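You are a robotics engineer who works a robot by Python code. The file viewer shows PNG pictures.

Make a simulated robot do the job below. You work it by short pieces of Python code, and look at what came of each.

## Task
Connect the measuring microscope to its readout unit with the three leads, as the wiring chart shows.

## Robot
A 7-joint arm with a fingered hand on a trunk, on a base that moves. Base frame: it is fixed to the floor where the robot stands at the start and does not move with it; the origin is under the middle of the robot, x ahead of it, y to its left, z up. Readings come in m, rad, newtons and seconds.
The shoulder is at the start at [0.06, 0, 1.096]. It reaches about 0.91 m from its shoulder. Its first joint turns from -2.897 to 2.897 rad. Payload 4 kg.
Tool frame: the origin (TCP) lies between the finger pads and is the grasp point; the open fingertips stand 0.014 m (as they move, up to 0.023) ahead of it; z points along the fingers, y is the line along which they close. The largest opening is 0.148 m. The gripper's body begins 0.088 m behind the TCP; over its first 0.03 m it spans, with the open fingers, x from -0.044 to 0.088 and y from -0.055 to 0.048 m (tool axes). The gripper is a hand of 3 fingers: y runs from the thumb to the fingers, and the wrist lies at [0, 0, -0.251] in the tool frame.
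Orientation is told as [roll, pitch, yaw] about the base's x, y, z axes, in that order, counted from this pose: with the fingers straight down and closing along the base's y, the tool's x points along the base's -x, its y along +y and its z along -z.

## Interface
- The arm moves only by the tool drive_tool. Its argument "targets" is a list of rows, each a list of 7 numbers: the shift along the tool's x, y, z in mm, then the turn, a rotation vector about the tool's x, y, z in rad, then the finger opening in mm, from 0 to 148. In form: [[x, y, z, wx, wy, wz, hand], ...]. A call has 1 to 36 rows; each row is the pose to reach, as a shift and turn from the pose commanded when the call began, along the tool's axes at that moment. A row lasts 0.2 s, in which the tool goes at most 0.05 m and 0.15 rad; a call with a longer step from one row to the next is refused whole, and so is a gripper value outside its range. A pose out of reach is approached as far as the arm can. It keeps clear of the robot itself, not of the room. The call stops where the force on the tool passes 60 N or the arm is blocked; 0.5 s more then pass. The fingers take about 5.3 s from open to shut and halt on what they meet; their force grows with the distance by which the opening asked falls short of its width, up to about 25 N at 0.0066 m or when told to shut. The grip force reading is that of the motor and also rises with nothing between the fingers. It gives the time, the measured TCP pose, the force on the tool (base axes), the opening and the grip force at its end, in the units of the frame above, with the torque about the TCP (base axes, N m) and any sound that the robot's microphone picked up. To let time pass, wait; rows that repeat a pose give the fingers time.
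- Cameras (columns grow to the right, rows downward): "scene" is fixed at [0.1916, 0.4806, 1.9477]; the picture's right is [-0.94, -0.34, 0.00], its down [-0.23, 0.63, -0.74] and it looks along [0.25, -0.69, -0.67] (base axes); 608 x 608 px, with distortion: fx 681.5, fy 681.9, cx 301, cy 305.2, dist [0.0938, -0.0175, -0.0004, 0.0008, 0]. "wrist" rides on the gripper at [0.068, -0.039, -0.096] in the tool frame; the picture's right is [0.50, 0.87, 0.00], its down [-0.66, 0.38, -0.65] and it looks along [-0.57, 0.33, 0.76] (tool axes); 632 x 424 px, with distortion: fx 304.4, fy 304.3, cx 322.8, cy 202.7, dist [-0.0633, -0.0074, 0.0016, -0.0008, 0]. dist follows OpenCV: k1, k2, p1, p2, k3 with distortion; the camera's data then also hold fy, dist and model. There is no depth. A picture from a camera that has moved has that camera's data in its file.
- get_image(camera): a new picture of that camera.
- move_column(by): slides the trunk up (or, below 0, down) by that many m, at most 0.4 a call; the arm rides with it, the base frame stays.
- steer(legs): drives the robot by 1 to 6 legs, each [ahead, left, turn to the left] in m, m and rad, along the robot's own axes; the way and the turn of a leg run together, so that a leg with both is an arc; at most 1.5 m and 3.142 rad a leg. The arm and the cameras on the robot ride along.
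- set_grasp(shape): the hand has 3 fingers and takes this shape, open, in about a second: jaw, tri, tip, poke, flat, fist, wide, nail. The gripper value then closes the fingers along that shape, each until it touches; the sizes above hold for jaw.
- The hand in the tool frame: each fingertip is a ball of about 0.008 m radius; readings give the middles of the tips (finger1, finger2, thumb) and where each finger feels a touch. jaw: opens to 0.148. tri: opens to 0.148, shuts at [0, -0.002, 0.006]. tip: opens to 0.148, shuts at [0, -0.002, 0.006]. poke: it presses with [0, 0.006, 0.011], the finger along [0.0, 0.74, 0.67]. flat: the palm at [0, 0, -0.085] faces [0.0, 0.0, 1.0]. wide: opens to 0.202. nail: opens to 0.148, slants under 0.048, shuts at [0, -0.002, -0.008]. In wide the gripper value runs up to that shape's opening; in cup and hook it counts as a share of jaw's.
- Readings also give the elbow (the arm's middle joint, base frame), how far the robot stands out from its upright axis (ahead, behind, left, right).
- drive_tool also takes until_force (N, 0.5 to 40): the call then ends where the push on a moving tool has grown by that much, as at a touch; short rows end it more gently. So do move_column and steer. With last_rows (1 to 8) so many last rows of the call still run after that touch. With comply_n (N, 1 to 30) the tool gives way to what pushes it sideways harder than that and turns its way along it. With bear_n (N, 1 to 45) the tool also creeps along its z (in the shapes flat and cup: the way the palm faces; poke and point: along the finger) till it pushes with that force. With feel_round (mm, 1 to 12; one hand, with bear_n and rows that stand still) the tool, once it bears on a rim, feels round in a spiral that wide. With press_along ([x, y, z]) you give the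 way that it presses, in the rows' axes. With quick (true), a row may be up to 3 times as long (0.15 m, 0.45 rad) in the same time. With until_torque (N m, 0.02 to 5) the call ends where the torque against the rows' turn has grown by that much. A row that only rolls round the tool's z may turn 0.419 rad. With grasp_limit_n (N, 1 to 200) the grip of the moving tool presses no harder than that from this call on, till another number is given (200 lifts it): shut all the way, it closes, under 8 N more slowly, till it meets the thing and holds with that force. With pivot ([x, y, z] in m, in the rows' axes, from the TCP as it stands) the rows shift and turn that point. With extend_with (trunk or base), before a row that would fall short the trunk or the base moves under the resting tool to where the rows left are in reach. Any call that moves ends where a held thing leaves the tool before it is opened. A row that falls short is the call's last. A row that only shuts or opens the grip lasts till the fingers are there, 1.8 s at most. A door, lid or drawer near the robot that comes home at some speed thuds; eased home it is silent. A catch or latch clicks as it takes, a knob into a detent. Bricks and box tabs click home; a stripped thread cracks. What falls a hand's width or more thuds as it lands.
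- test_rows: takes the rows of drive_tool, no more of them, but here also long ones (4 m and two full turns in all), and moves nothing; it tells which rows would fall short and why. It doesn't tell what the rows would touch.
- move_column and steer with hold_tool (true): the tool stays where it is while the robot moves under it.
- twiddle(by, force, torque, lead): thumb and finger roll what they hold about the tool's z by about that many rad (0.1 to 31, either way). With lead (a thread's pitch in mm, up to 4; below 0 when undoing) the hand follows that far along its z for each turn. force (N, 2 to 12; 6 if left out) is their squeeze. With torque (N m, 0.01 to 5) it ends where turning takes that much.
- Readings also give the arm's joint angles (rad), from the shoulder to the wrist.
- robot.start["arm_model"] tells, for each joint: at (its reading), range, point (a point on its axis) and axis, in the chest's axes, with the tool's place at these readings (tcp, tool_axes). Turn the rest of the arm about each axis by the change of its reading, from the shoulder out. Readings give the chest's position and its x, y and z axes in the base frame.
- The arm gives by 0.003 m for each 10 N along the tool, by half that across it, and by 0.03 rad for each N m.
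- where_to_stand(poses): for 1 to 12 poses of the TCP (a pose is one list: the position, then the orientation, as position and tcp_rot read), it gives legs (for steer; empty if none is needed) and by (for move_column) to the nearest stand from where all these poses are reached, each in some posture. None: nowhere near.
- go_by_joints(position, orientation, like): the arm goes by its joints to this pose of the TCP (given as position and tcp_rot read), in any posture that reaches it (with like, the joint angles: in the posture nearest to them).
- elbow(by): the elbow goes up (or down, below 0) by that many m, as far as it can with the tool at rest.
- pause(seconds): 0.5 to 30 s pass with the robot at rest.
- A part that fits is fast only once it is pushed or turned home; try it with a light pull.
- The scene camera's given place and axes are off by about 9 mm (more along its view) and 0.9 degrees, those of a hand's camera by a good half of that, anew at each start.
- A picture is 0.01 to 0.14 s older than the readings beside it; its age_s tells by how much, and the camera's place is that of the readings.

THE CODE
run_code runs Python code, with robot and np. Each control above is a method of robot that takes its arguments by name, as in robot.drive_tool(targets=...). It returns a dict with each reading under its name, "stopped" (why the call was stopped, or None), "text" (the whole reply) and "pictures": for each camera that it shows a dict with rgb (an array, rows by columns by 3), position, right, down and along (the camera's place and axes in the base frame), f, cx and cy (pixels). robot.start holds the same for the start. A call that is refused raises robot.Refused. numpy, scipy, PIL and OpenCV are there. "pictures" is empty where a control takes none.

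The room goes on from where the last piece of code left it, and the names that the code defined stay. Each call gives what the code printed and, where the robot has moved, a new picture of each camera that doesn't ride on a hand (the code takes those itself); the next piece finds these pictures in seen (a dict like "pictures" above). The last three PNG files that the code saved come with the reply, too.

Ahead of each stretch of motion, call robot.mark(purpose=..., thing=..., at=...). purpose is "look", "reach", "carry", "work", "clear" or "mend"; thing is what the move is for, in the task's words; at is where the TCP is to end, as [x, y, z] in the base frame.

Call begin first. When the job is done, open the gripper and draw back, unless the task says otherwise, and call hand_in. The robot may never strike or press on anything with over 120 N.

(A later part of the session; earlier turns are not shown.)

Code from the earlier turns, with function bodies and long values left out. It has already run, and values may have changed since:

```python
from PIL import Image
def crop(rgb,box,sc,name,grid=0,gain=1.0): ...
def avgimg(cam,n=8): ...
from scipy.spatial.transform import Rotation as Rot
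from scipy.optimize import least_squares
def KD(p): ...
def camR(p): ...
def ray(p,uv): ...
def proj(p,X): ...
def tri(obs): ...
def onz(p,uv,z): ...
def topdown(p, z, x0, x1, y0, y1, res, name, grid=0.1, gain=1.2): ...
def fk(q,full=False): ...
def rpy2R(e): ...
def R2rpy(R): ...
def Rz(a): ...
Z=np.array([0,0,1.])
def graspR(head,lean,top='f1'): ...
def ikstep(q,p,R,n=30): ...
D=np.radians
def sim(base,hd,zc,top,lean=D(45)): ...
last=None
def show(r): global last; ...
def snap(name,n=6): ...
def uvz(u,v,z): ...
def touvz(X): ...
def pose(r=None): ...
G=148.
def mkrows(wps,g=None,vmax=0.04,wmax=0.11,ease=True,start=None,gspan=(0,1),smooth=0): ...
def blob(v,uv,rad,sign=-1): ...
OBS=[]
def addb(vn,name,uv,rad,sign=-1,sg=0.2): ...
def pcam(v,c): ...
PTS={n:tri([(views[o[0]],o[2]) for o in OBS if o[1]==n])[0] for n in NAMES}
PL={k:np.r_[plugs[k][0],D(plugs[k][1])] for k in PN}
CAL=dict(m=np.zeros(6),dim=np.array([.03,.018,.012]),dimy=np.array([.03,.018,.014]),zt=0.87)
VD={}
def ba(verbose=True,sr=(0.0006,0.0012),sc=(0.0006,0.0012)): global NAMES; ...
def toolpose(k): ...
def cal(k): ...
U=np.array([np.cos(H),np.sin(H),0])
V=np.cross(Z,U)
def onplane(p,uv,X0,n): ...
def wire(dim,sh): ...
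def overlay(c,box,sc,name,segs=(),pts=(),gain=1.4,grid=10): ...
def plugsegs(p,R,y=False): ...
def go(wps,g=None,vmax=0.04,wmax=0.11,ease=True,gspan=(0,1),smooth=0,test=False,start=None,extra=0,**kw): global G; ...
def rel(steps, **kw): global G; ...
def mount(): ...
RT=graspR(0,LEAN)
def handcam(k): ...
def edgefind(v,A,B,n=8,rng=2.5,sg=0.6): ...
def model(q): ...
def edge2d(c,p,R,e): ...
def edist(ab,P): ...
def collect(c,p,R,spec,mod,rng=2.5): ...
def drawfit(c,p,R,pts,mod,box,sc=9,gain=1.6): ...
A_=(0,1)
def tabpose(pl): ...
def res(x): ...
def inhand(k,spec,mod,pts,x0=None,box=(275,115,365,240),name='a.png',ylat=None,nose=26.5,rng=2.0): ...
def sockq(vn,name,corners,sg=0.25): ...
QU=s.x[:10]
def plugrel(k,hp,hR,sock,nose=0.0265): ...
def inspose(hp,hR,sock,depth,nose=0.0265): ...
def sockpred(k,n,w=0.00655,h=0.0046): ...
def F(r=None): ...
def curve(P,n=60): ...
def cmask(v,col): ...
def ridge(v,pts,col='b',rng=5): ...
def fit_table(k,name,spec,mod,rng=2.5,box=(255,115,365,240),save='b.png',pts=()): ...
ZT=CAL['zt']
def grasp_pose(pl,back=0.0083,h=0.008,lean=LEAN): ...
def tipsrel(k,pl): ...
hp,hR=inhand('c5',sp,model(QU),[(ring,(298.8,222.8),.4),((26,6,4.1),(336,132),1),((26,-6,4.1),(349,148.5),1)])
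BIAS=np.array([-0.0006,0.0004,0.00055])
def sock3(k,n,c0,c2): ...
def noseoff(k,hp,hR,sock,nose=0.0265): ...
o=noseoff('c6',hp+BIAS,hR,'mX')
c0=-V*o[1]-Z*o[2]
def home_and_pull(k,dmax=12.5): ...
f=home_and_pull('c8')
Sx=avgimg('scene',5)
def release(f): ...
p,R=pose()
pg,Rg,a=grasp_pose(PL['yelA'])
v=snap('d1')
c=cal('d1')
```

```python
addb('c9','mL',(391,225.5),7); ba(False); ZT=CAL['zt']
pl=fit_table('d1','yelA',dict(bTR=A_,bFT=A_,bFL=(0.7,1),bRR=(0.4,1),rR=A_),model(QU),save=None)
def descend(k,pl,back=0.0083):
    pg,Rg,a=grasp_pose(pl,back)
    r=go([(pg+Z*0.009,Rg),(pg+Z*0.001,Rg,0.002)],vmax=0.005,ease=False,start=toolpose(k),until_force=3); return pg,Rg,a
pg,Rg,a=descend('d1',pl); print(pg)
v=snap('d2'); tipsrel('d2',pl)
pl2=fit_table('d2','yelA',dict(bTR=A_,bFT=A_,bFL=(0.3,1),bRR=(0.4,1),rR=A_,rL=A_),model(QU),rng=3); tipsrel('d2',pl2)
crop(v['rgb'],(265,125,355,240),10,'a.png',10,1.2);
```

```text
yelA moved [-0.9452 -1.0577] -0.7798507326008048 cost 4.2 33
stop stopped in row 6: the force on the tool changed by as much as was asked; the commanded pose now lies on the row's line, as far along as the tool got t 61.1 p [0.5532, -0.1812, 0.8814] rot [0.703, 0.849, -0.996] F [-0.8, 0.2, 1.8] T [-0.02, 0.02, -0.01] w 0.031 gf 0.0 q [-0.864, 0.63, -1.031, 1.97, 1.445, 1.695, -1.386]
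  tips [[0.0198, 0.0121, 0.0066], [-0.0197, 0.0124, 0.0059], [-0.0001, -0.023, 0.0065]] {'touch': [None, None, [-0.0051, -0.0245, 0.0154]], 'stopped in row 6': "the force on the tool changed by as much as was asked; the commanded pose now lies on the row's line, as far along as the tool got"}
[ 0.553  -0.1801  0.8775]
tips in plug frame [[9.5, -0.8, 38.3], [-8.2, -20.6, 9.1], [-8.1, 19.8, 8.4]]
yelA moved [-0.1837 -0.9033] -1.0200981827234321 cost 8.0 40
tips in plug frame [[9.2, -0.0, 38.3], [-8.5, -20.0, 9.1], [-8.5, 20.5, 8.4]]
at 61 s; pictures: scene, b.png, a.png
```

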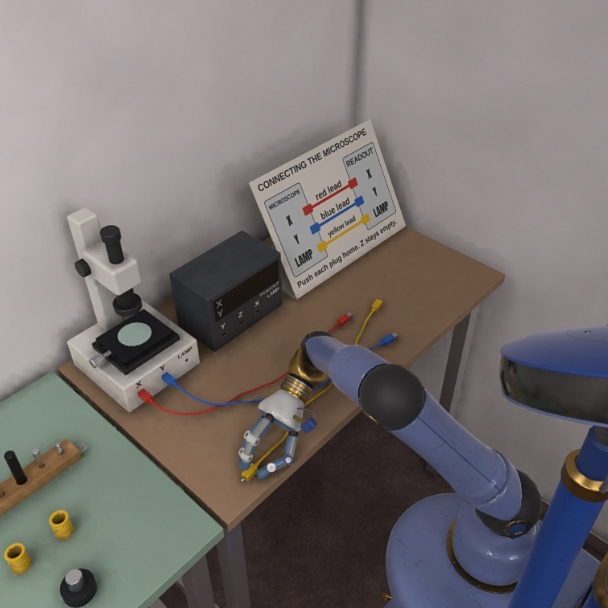

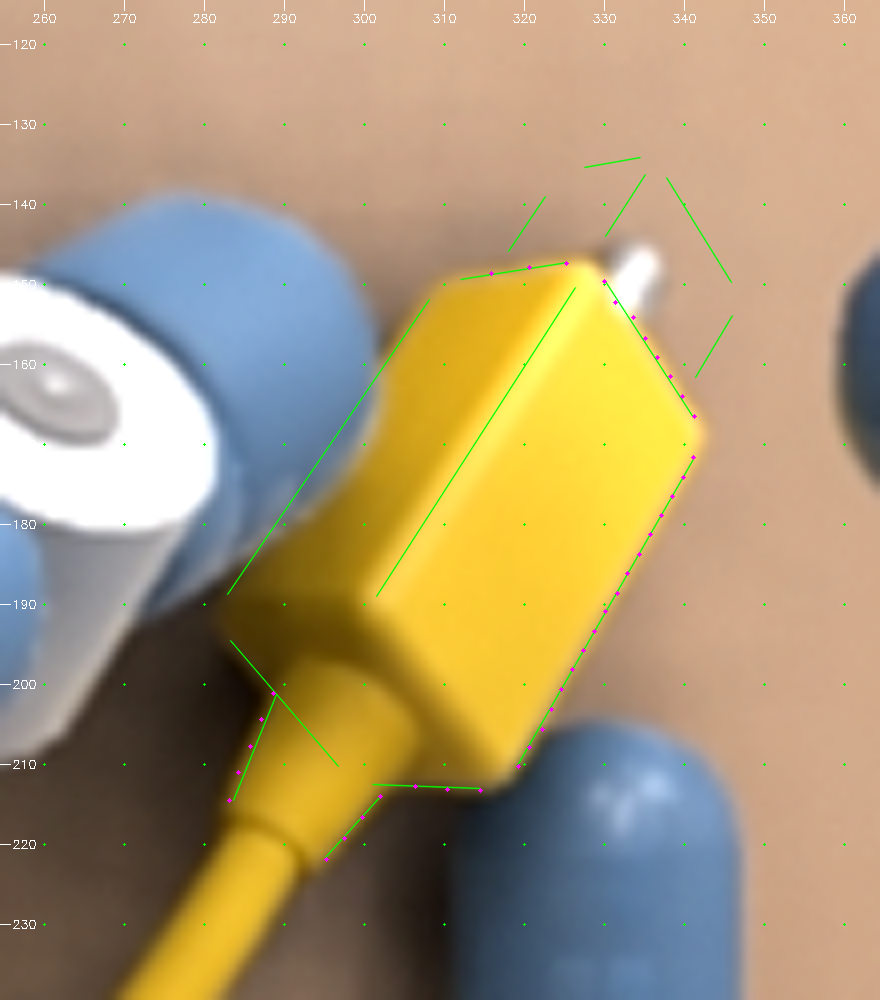

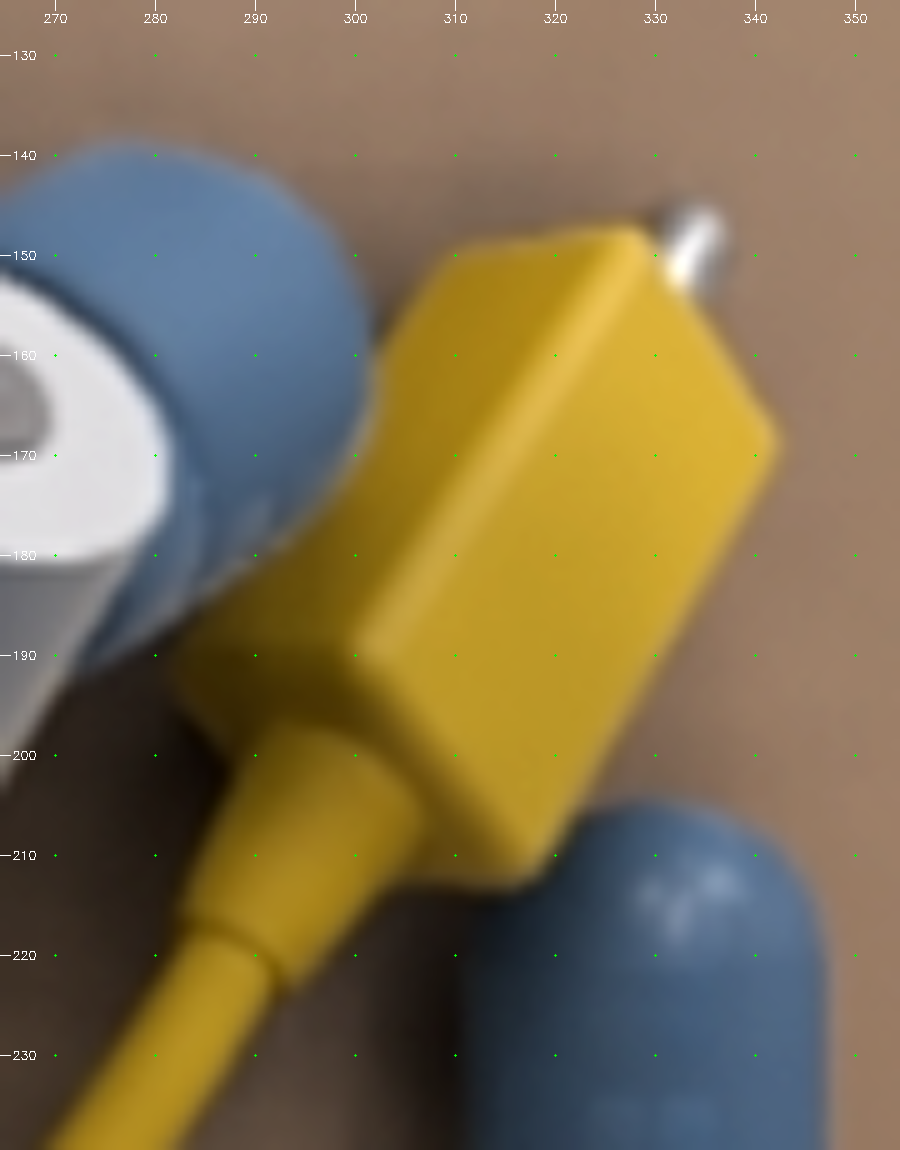

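```python
c=cal('d2'); p,R=tabpose(pl2)
ringY=R.T@(onplane(c,(287.7,219.8),p,Z)-p)*1000; pinY=R.T@(onplane(c,(333.3,147.7),p,Z)-p)*1000; print(ringY,pinY)
def close(b,dz=0.003):
    return rel([(b-Z*dz*.35,G-5),(b-Z*dz*.7,G-10),(b-Z*dz,G-15),(b-Z*dz,4)])
r=close(-a*0.0003)
v=snap('d3'); tipsrel('d3',pl2)
spY=dict(bFT=(0,0.85),bFL=(0.2,1),rL=A_,rR=A_,bRR=(0.5,1))
hp,hR=inhand('d3',spY,model(QU),[(ringY,(295.3,221.7),3),(pinY,(339,148),3)],rng=3)
```

```text
[-24.8019   0.2635   0.    ] [23.1424  0.1436  0.    ]
stop None t 62.5 p [0.552, -0.1812, 0.8794] rot [0.705, 0.85, -0.994] F [0.5, -0.8, 1.2] T [0.06, 0.0, -0.02] w 0.0219 gf 18.1 q [-0.86, 0.635, -1.026, 1.972, 1.449, 1.693, -1.393]
  tips [[0.0038, 0.0018, -0.0005], [-0.0112, 0.0088, 0.0033], [-0.0001, -0.0153, 0.0042]] {'touch': [[-0.0026, 0.0035, 0.007], [-0.0092, 0.0034, 0.0035], [-0.002, -0.0101, 0.0034]]}
tips in plug frame [[-6.9, 1.0, 23.4], [-8.3, -12.5, 13.2], [-8.9, 13.9, 10.8]]
pose [  7.12   0.15 -10.01  -7.46   2.83   0.66] sd [0.41 0.38 0.5  1.58 0.96 0.79] cost 8.5 30 nose [ 33.59   0.45 -11.32] [0.4  0.33 0.39]
tips [[1.7, 0.3, 3.9], [0.2, -13.2, -6.2], [-0.2, 13.2, -8.8]]
at 62 s; pictures: scene, a.png
```

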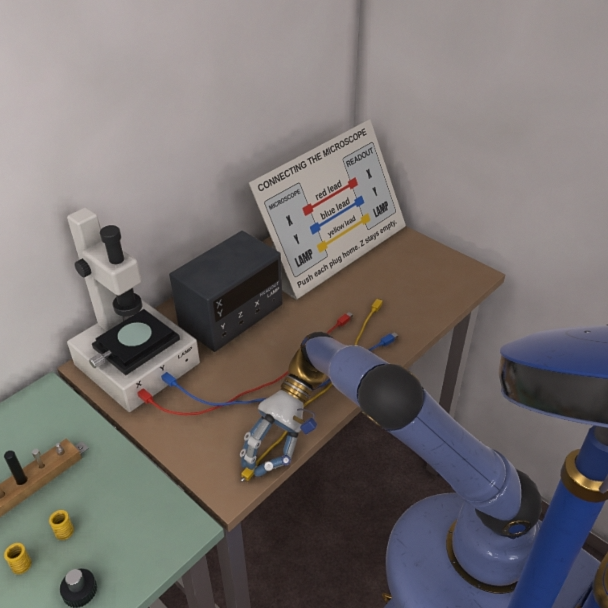

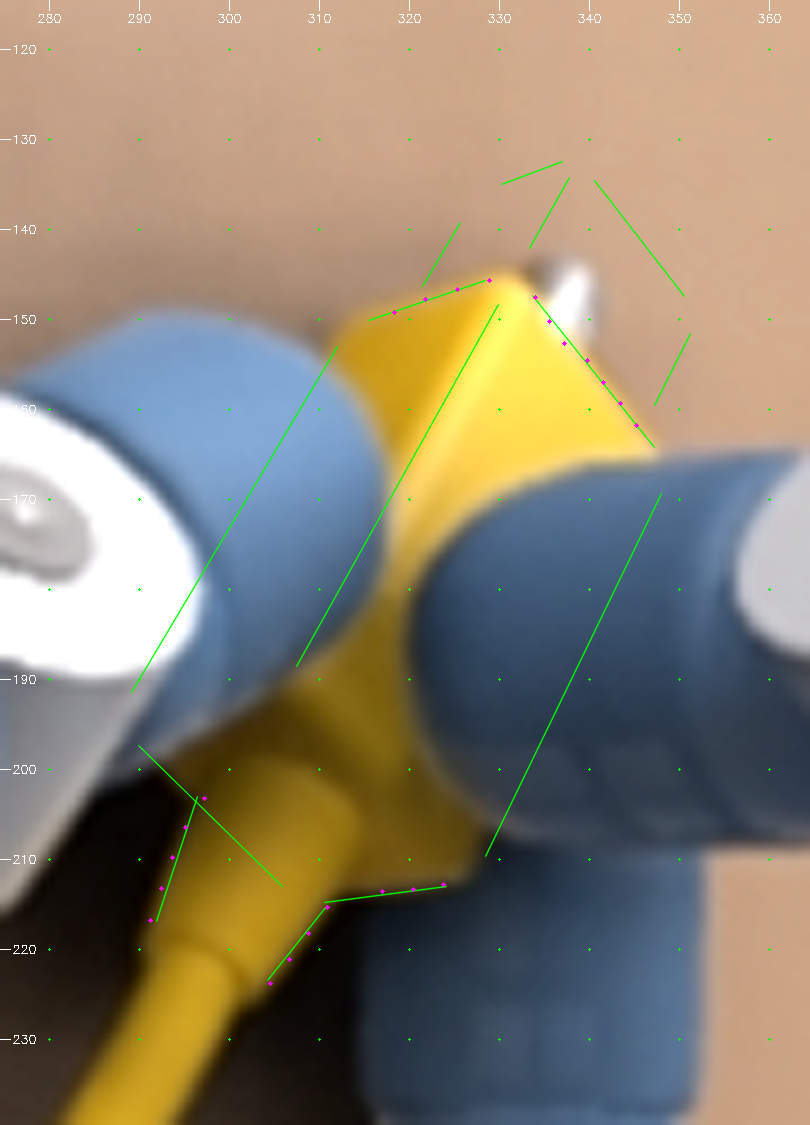

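```python
NY=0.0251
p,R=pose()
hR2=Rot.from_euler('xyz',[-5,5,1],degrees=True).as_matrix(); hp2=hp+np.array([0.0005,-0.0005,-0.002])
tgt=inspose(hp2,hR2,'mL',-0.010,NY)
wps=[(p+Z*0.04,R,0.015),(tgt[0]-U*0.02+Z*0.018,tgt[1],0.022),(tgt[0],tgt[1],0.01)]
go(wps,test=True,wmax=0.11)
robot.mark(purpose='carry',thing='yellow lead, to microscope LAMP',at=tgt[0].tolist())
r=go(wps,wmax=0.11,start=toolpose('d3')); print(tgt[0],R2rpy(tgt[1]),r['elbow'])
v=snap('d4'); crop(v['rgb'],(0,0,632,424),2,'a.png',50,1.2); crop(v['rgb'],(275,110,375,240),10,'b.png',10,1.3); print(proj(cal('d4'),PTS['mL']))
```

```text
23 every row is in reach
fingertips at the last pose, as now bent (base frame): [[0.744, -0.347, 0.912], [0.74, -0.358, 0.901], [0.75, -0.333, 0.901]]
stop None t 67.6 p [0.7436, -0.346, 0.9083] rot [0.724, 0.973, -2.688] F [-0.5, 0.3, -0.2] T [0.02, 0.01, 0.02] w 0.0215 gf 25.1 q [-1.239, 0.763, -1.192, 1.918, 2.543, 0.325, -0.731]
  tips [[0.0004, 0.0013, -0.0018], [-0.012, 0.0069, 0.0031], [-0.0001, -0.0153, 0.0042]] {'touch': [[-0.003, -0.0006, 0.0061], [-0.0092, 0.0038, 0.0043], [-0.0019, -0.0108, 0.0042]]}
[ 0.7441 -0.3461  0.9082] [ 0.7251  0.9712 -2.6877] [0.2915, -0.0899, 1.1482]
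[[341.7713 133.1228]]
at 68 s; pictures: scene, a.png, b.png
```

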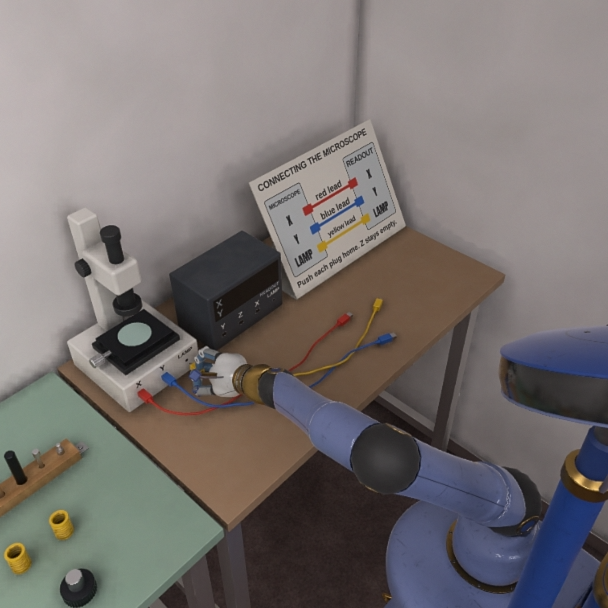

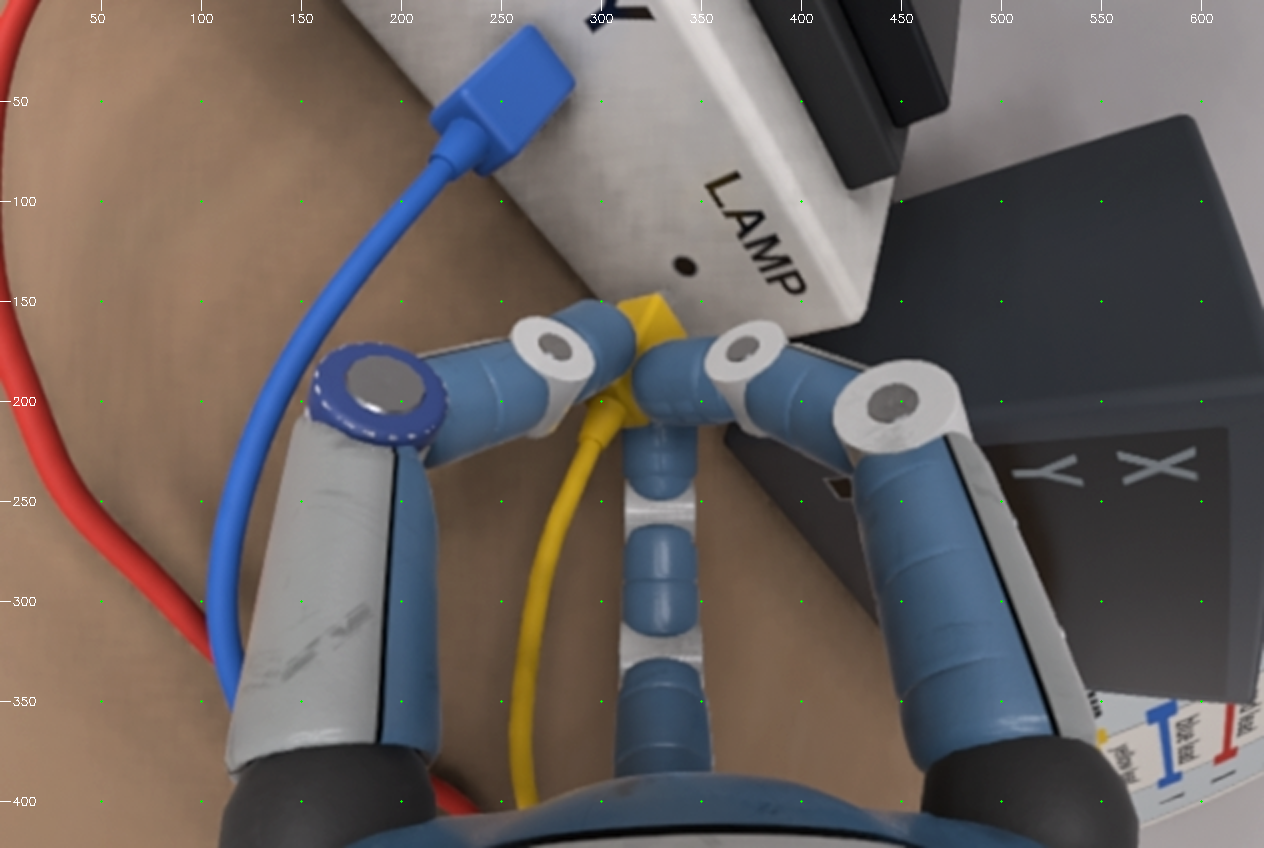

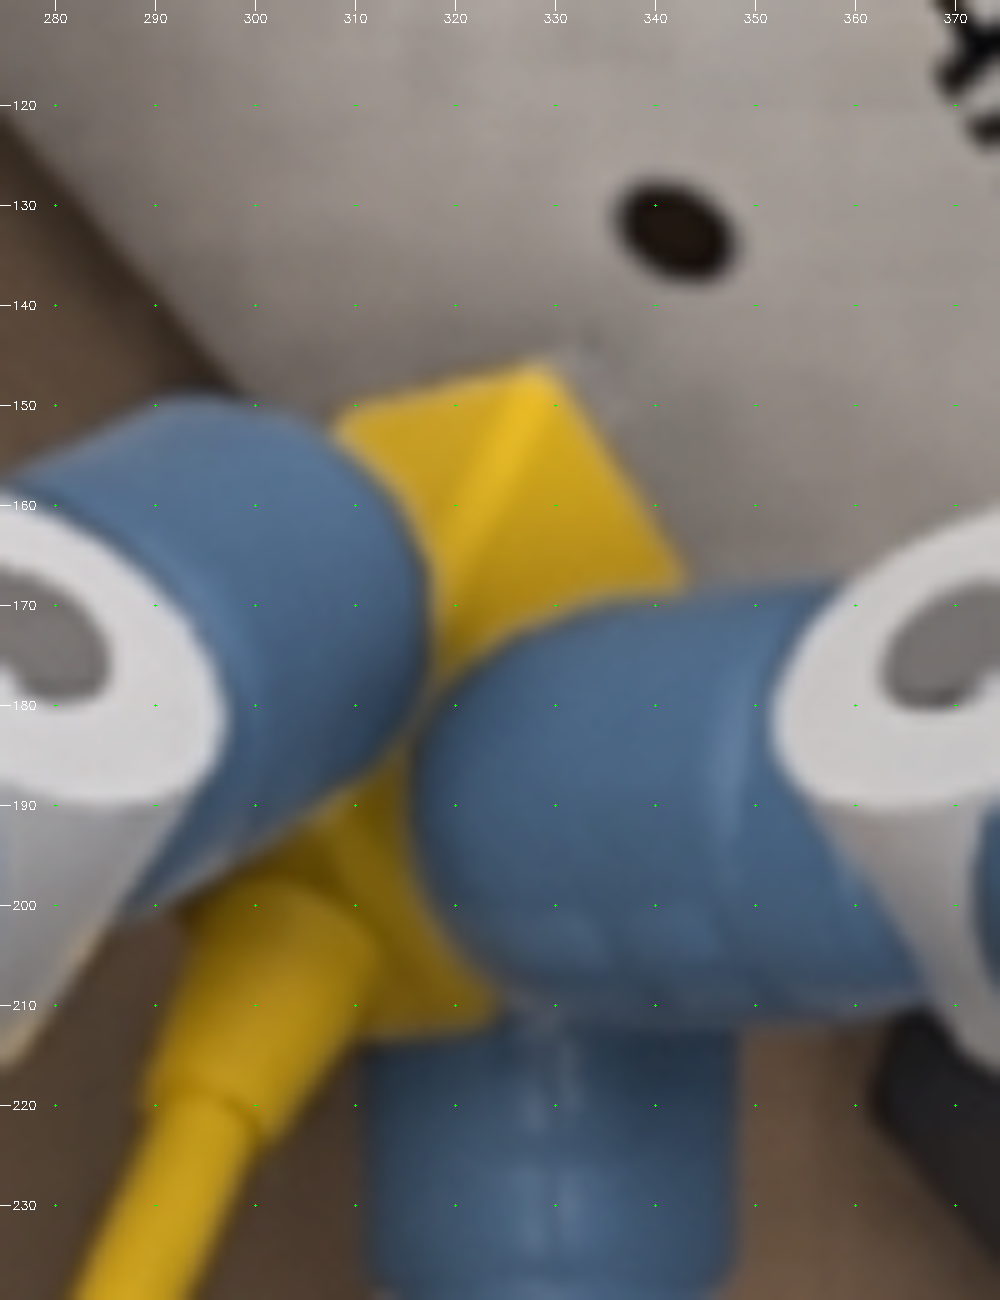

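```python
addb('d4','mL',(342,132.5),9); ba(False); ZT=CAL['zt']
specs={('d2','yelA'):dict(bTR=A_,bBL=(0.9,1),bFT=(0.4,1),bFL=A_,bRR=(0.4,1),bRB=(0,0.2),rL=A_,rR=A_),('d1','yelA'):dict(bTR=A_,bFT=(0.4,1),bFL=(0.7,1),bRR=(0.4,1),rR=A_),('a3','yelA'):dict(bTR=A_,bBL=A_,bFT=A_,bFL=A_)}
PL['yelA']=pl2.copy(); CC={k:cal(k) for k in ['d1','d2','a3']}
EP={k:collect(CC[k[0]],*tabpose(pl2),specs[k],model(QU)) for k in specs}
def resY(x):
    mod=model(x[:10]); out=[(x[:10]-QU)/np.array([.3,.3,.3,.1,1,.5,.5,.1,.3,.3])]
    for j,k in enumerate(specs):
        d=x[10+4*j:14+4*j]; p,R=tabpose(pl2); out+=[d/np.array([.5,.5,.4,.01])]
        for e,P in EP[k].items(): out.append(edist(edge2d(CC[k[0]],p+d[:3]/1000,Rz(d[3])@R,mod[e]),P)/0.35)
    return np.concatenate(out)
s=least_squares(resY,np.r_[QU,np.zeros(12)],loss='soft_l1'); QY=s.x[:10]; print(QY,s.x[10:].reshape(-1,4),s.cost)
p,R=tabpose(pl2); p=p+s.x[10:13]/1000; R=Rz(s.x[13])@R; c=CC['d2']
ringY=R.T@(onplane(c,(287.7,219.8),p,Z)-p)*1000; pinY=R.T@(onplane(c,(333.3,147.7),p,Z)-p)*1000; print(ringY,pinY)
spY=dict(bFT=(0,0.9),bFL=(0.1,1),rL=A_,rR=A_,bRR=(0.4,1))
hp,hR=inhand('d4',spY,model(QY),[(ringY,(295,221.5),.4),(pinY,(333.3,147),1.5)],nose=25.1)
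plugrel('d4',hp,hR,'mL',NY); print(touvz(PTS['mL']),VD['d4'])
c=cal('d4'); print([(touvz(onplane(c,uv,PTS['mL'],U)-PTS['mL'])*1000)[1:].round(2) for uv in [(336,131),(348.3,134),(341,127.2),(343.5,138.2)]])
```

```text
[14.7501  7.5868  6.63    0.7993 11.4136  5.9677  4.0876 10.0027  4.2614  3.1132] [[-0.2497 -0.2011  0.1451 -0.    ]
 [-0.5209 -0.0558 -0.3381 -0.001 ]
 [-0.0254 -0.1612 -0.2672 -0.0019]] 23.403178361624345
[-24.6391   0.1916   0.    ] [23.2291  0.0774  0.    ]
pose [  7.9   -0.51 -13.39  -0.41   5.85   0.78] sd [0.66 0.65 0.84 1.27 1.16 1.01] cost 7.2 31 nose [ 32.86  -0.17 -15.95] [0.75 0.35 0.48]
tips [[-1.1, -0.9, 1.8], [-0.8, -12.0, -7.6], [-0.2, 13.2, -8.8]]
nose rel [-9.7819  0.3362 -1.8828] [ 4.7203  0.8076 -0.0819]
[ 0.8636 -0.036   0.897 ] [-0.0007 -0.0002 -0.     -0.      0.0004 -0.0003]
[array([ 2.3 , -2.62]), array([-1.87,  2.96]), array([3.44, 1.64]), array([-3.41, -1.38])]
at 68 s; pictures: a.png
```

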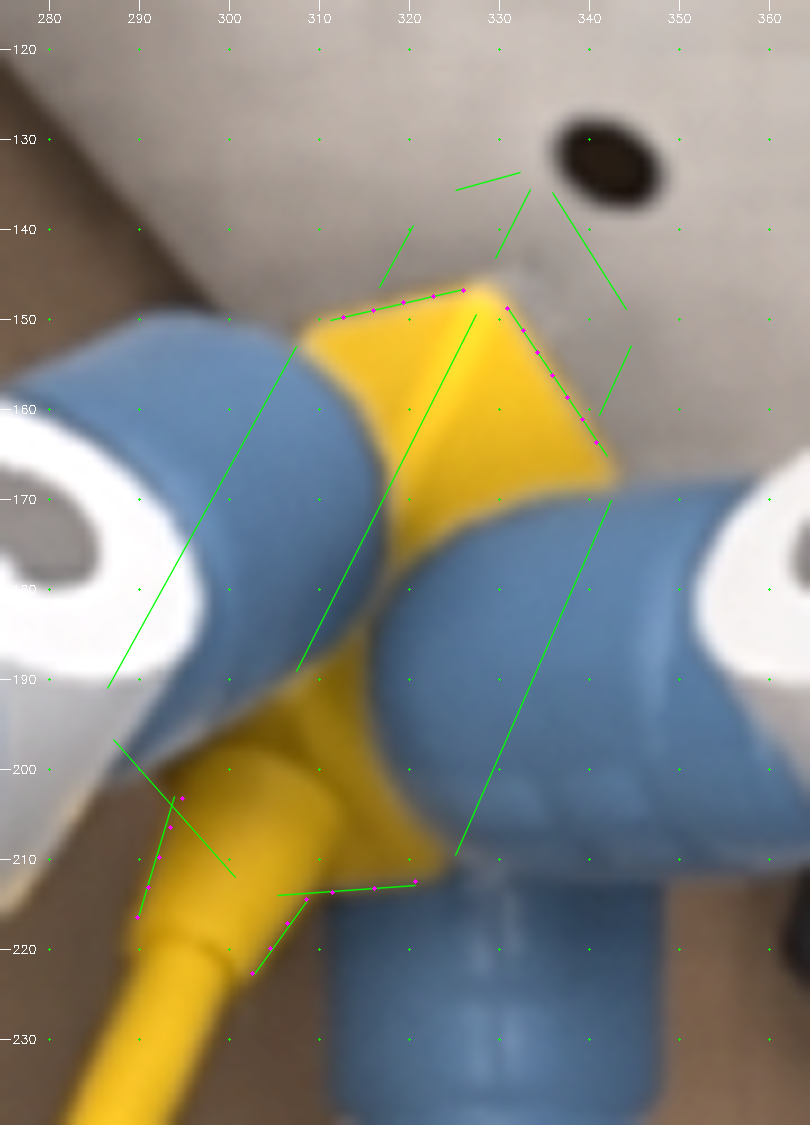

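```python
tgt=inspose(hp+BIAS,hR,'mL',-0.004,NY)
r=go([tgt],vmax=0.004,wmax=0.04,start=toolpose('d4')); print(tgt[0],R2rpy(tgt[1]))
v=snap('d5'); overlay(cal('d5'),(275,110,375,240),10,'b.png',pts=[PTS['mL']+0.0035*(V*np.cos(t)+Z*np.sin(t)) for t in np.arange(0,6.28,0.5)]); print(proj(cal('d5'),PTS['mL']))
plugrel('d5',hp+BIAS,hR,'mL',NY)
```

```text
stop None t 69.1 p [0.7493, -0.3484, 0.9086] rot [0.833, 0.921, -2.598] F [-0.3, -1.1, -0.7] T [0.01, -0.03, 0.05] w 0.0214 gf 25.3 q [-1.255, 0.82, -1.222, 1.89, 2.546, 0.305, -0.75]
  tips [[0.0021, 0.002, -0.0015], [-0.012, 0.0069, 0.0031], [-0.0001, -0.0153, 0.0042]] {'touch': [[-0.0027, -0.0003, 0.0046], [-0.0103, 0.0026, 0.0042], [-0.0019, -0.0114, 0.0038]]}
[ 0.75   -0.3479  0.909 ] [ 0.8315  0.9181 -2.5984]
[[335.9124 140.9744]]
nose rel [-3.8445  0.3385 -0.1966] [ 0.1392 -0.1603 -0.1295]
at 69 s; pictures: scene, b.png
```

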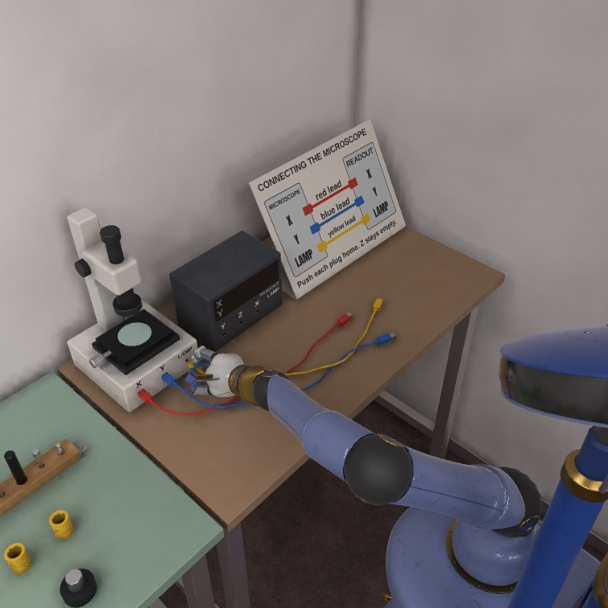

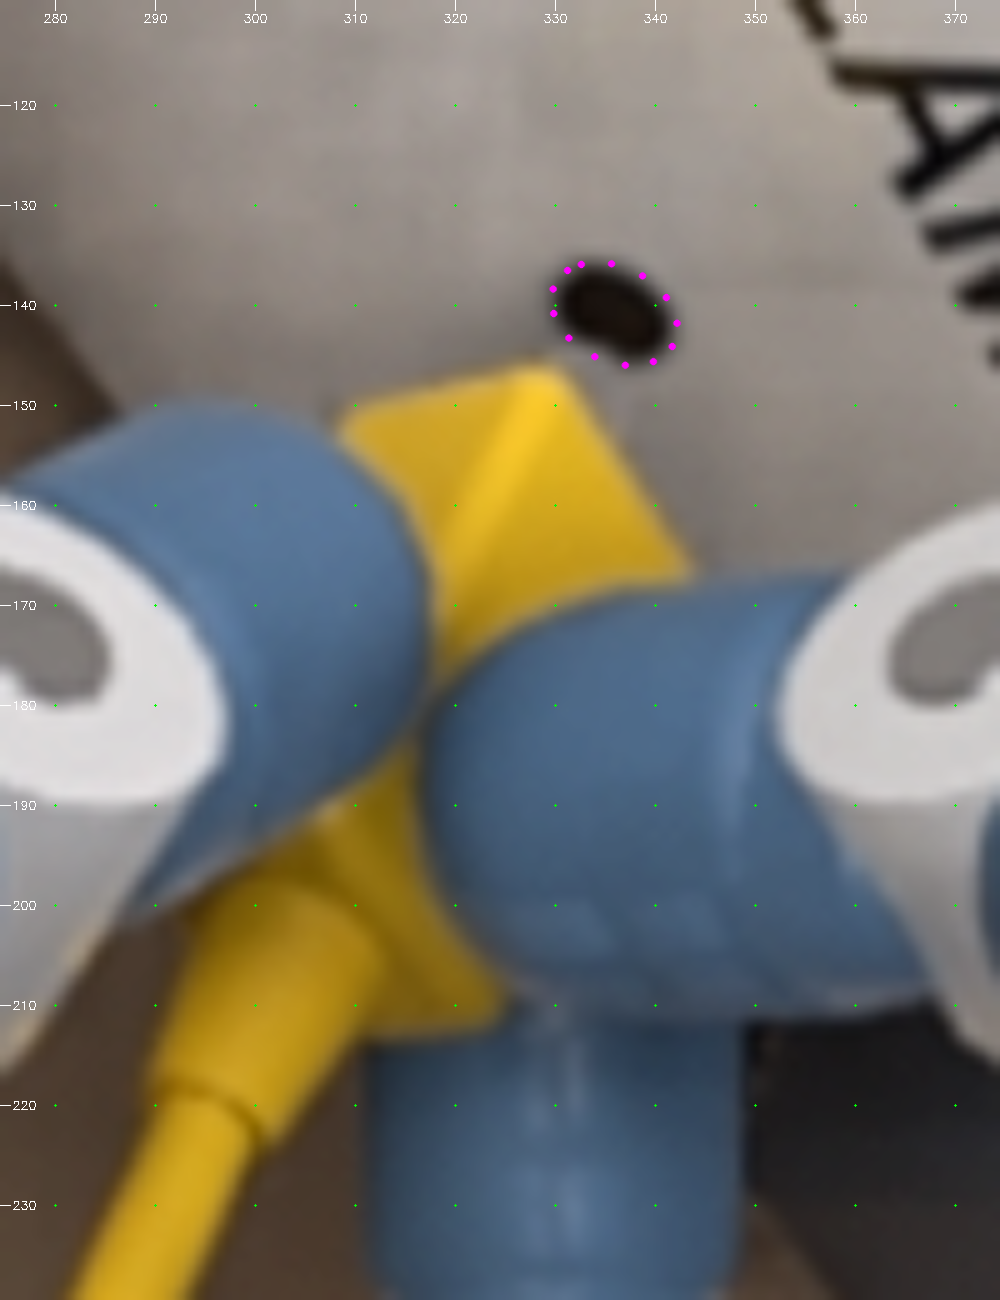

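```python
c0=-V*0.0003-Z*0.0003
robot.mark(purpose='work',thing='yellow lead, push into microscope LAMP',at=inspose(hp,hR,'mL',0.0105,NY)[0].tolist())
r=rel([(c0+U*d,G) for d in np.arange(0.001,0.0155,0.002)],until_force=5); print(F())
v=snap('d6'); plugrel('d6',hp+BIAS,hR,'mL',NY); crop(v['rgb'],(275,95,385,240),7,'b.png',10,1.3);
```

```text
stop stopped in row 7: the force on the tool changed by as much as was asked; the commanded pose now lies on the row's line, as far along as the tool got t 71.0 p [0.7567, -0.3518, 0.9087] rot [0.833, 0.921, -2.598] F [0.3, 0.4, -1.7] T [-0.01, -0.01, 0.01] w 0.0218 gf 25.2 q [-1.227, 0.824, -1.201, 1.862, 2.534, 0.297, -0.74]
  tips [[0.0021, 0.002, -0.0015], [-0.0114, 0.0077, 0.0029], [-0.0001, -0.0153, 0.0042]] {'touch': [[-0.0038, 0.0012, 0.0052], [-0.0103, 0.0027, 0.0042], [-0.002, -0.0108, 0.0041]]}
(array([ 0.1,  0.5, -1.7]), array([-0.01, -0.01,  0.01]))
nose rel [ 4.3598  0.3984 -0.2265] [ 0.2052 -0.1588 -0.0616]
at 71 s; pictures: scene, b.png
```

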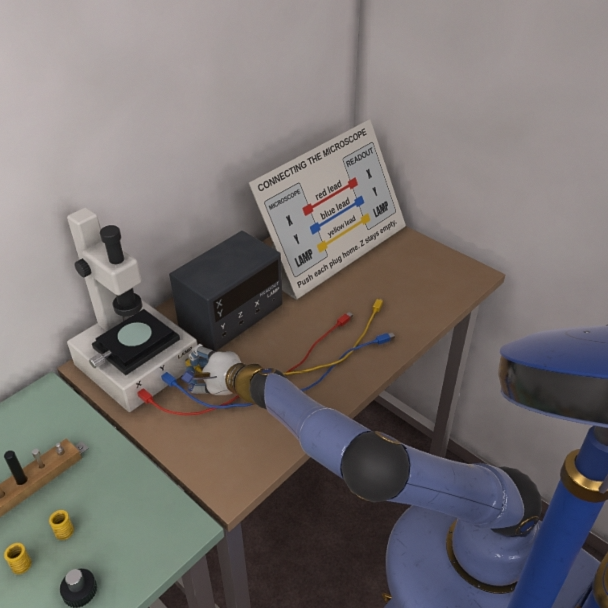

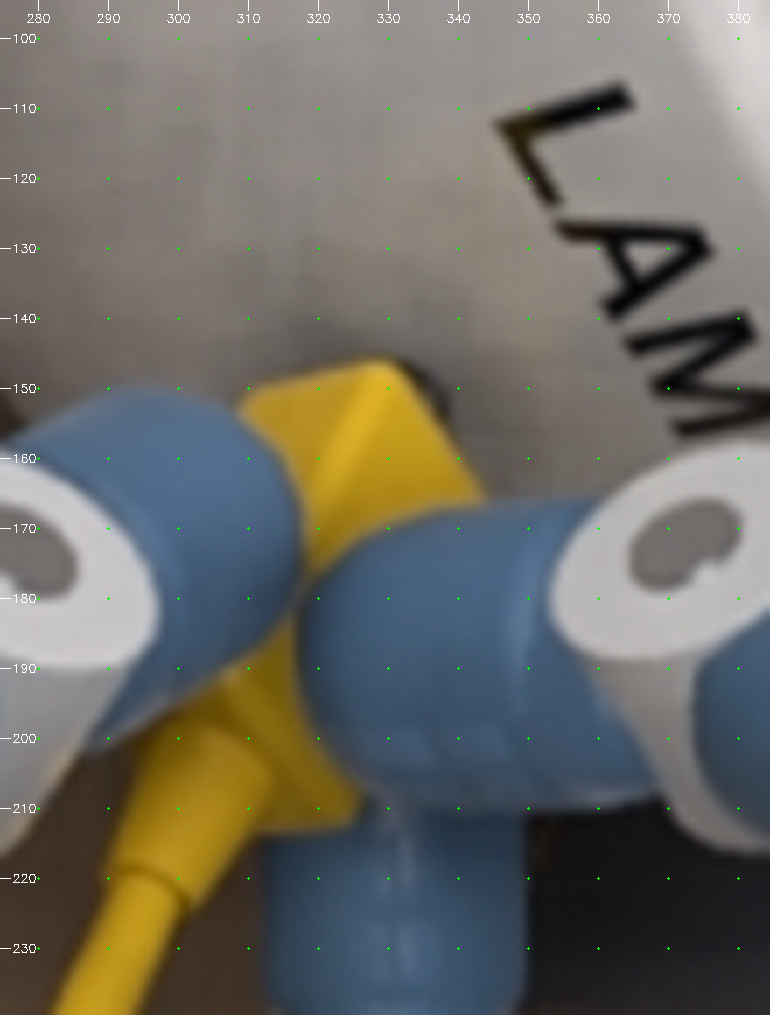

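```python
f=home_and_pull('d7',13); plugrel('d7h',hp+BIAS,hR,'mL',NY); plugrel('d7',hp+BIAS,hR,'mL',NY)
Sx=avgimg('scene',5); topdown(cal(Sx),ZT+0.006,0.35,0.75,-0.8,-0.35,0.0004,'a.png',0.05);
```

```text
stop None t 72.9 p [0.7626, -0.3549, 0.9094] rot [0.828, 0.919, -2.603] F [-13.7, 5.0, -1.2] T [0.06, 0.16, 0.04] w 0.0217 gf 24.3 q [-1.19, 0.817, -1.169, 1.827, 2.505, 0.278, -0.728]
  tips [[0.0021, 0.002, -0.0015], [-0.012, 0.0075, 0.0033], [-0.0001, -0.0153, 0.0042]] {'touch': [[-0.0035, -0.0001, 0.0038], [-0.0099, 0.0029, 0.0033], [-0.0018, -0.0107, 0.0034]], 'heard': 'snap'}
[-14.6  -0.6  -1.2]
stop None t 74.2 p [0.7615, -0.3545, 0.9081] rot [0.833, 0.922, -2.597] F [1.7, 0.2, -0.7] T [0.03, -0.02, 0.05] w 0.0213 gf 25.1 q [-1.206, 0.826, -1.189, 1.841, 2.52, 0.293, -0.73]
  tips [[0.0021, 0.002, -0.0015], [-0.012, 0.0075, 0.0033], [-0.0001, -0.0153, 0.0042]] {'touch': [[-0.0022, 0.0007, 0.0053], [-0.0088, 0.0021, 0.0045], [-0.0015, -0.0105, 0.0043]]}
[ 1.5  0.8 -0.7]
nose rel [11.3515 -0.5983  0.5554] [ 0.0709  0.0929 -0.1456]
nose rel [10.0745 -0.6777 -0.9005] [ 0.1846 -0.2111 -0.04  ]
at 74 s; pictures: scene, b.png, a.png
```

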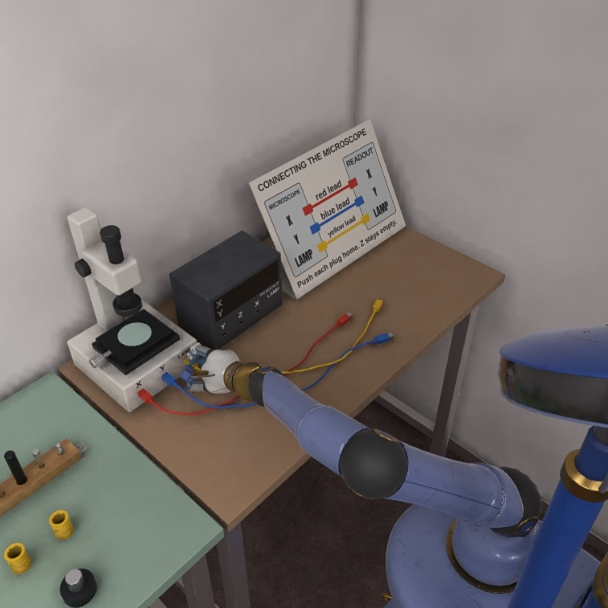

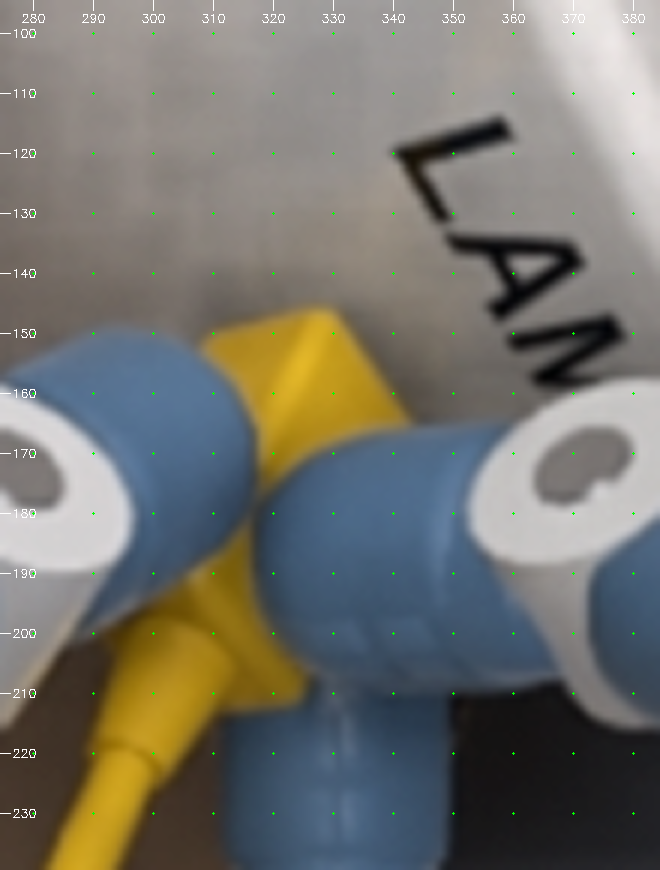

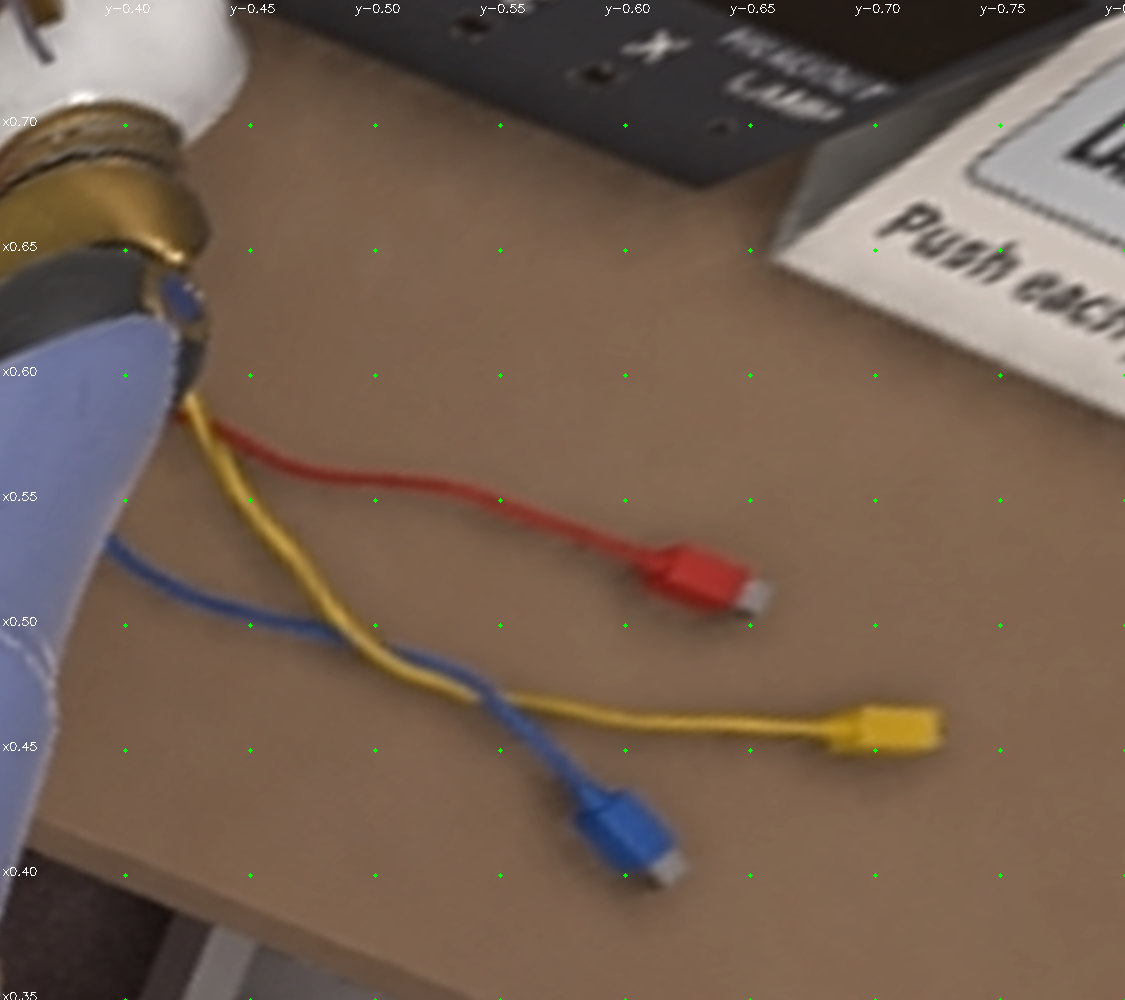

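```python
r=rel([(-U*0.001,G)]*2); f=F()[0]; print(f)
if f[0]>2:
    p,R=pose(); robot.mark(purpose='clear',thing='yellow lead, microscope plug',at=(p-U*0.04+Z*0.035).tolist())
    r=release(f); v=snap('d8'); crop(v['rgb'],(0,0,632,424),2,'c.png',50,1.3)
Sx=avgimg('scene',6); topdown(cal(Sx),ZT+0.006,0.36,0.58,-0.76,-0.5,0.00025,'a.png',0.02);
PB={'blueB':np.array([0.4175,-0.5995,D(-130)])}
pg,Rg,a=grasp_pose(PB['blueB'])
go([(pg+Z*0.06,Rg),(pg+Z*0.02,Rg,0.014)],wmax=0.12,test=True)
def simq(wps):
    cp=np.array(last['chest position']); cR=np.array(last['chest axes']).T; q=np.array(last['joint angles']); p,R=pose()
    for w in wps:
        rv=Rot.from_matrix(w[1]@R.T).as_rotvec()
        for s in np.linspace(0,1,13)[1:]:
            q,e=ikstep(q,cR.T@(p+(w[0]-p)*s-cp),cR.T@Rot.from_rotvec(rv*s).as_matrix()@R)
            if round(s*12)%3==0: print(q.round(2),round(e,4),(cp+cR@fk(q,True)[2][3]).round(2))
        p,R=w[0],w[1]
simq([(pg+Z*0.06,Rg)])
```

```text
stop None t 75.1 p [0.7611, -0.3544, 0.9076] rot [0.832, 0.926, -2.597] F [4.5, -0.3, 0.2] T [-0.03, -0.02, 0.06] w 0.0213 gf 25.3 q [-1.21, 0.829, -1.192, 1.845, 2.525, 0.298, -0.73]
  tips [[0.0024, 0.0015, -0.0009], [-0.0101, 0.0077, 0.0031], [-0.0001, -0.0153, 0.0042]] {'touch': [[-0.0028, 0.002, 0.0057], [-0.0095, 0.0038, 0.0038], [-0.0021, -0.0113, 0.0038]]}
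[4.3 1.4 0.2]
stop None t 77.2 p [0.7244, -0.3382, 0.9441] rot [0.833, 0.923, -2.598] F [-0.1, -0.9, 0.1] T [0.01, -0.01, 0.01] w 0.0302 gf 0.1 q [-1.372, 0.702, -1.299, 1.955, 2.471, 0.241, -0.756]
  tips [[0.019, 0.011, 0.0058], [-0.0187, 0.011, 0.0058], [0.001, -0.0228, 0.0049]] {}
21 every row is in reach
fingertips at the last pose, as now bent (base frame): [[0.411, -0.604, 0.916], [0.407, -0.58, 0.887], [0.437, -0.605, 0.886]]
[-1.47  0.7  -1.37  1.99  2.37 -0.19 -0.42] 0.0 [ 0.24 -0.07  1.17]
[-1.31  0.59 -1.18  1.92  2.34 -0.68 -0.25] 0.0 [ 0.25 -0.11  1.19]
[-1.    0.58 -0.99  1.79  2.44 -1.03 -0.19] 0.0 [ 0.29 -0.16  1.19]
[-0.62  0.65 -0.85  1.59  2.56 -1.31 -0.18] 0.0 [ 0.33 -0.23  1.17]
at 77 s; pictures: scene, c.png, a.png
```

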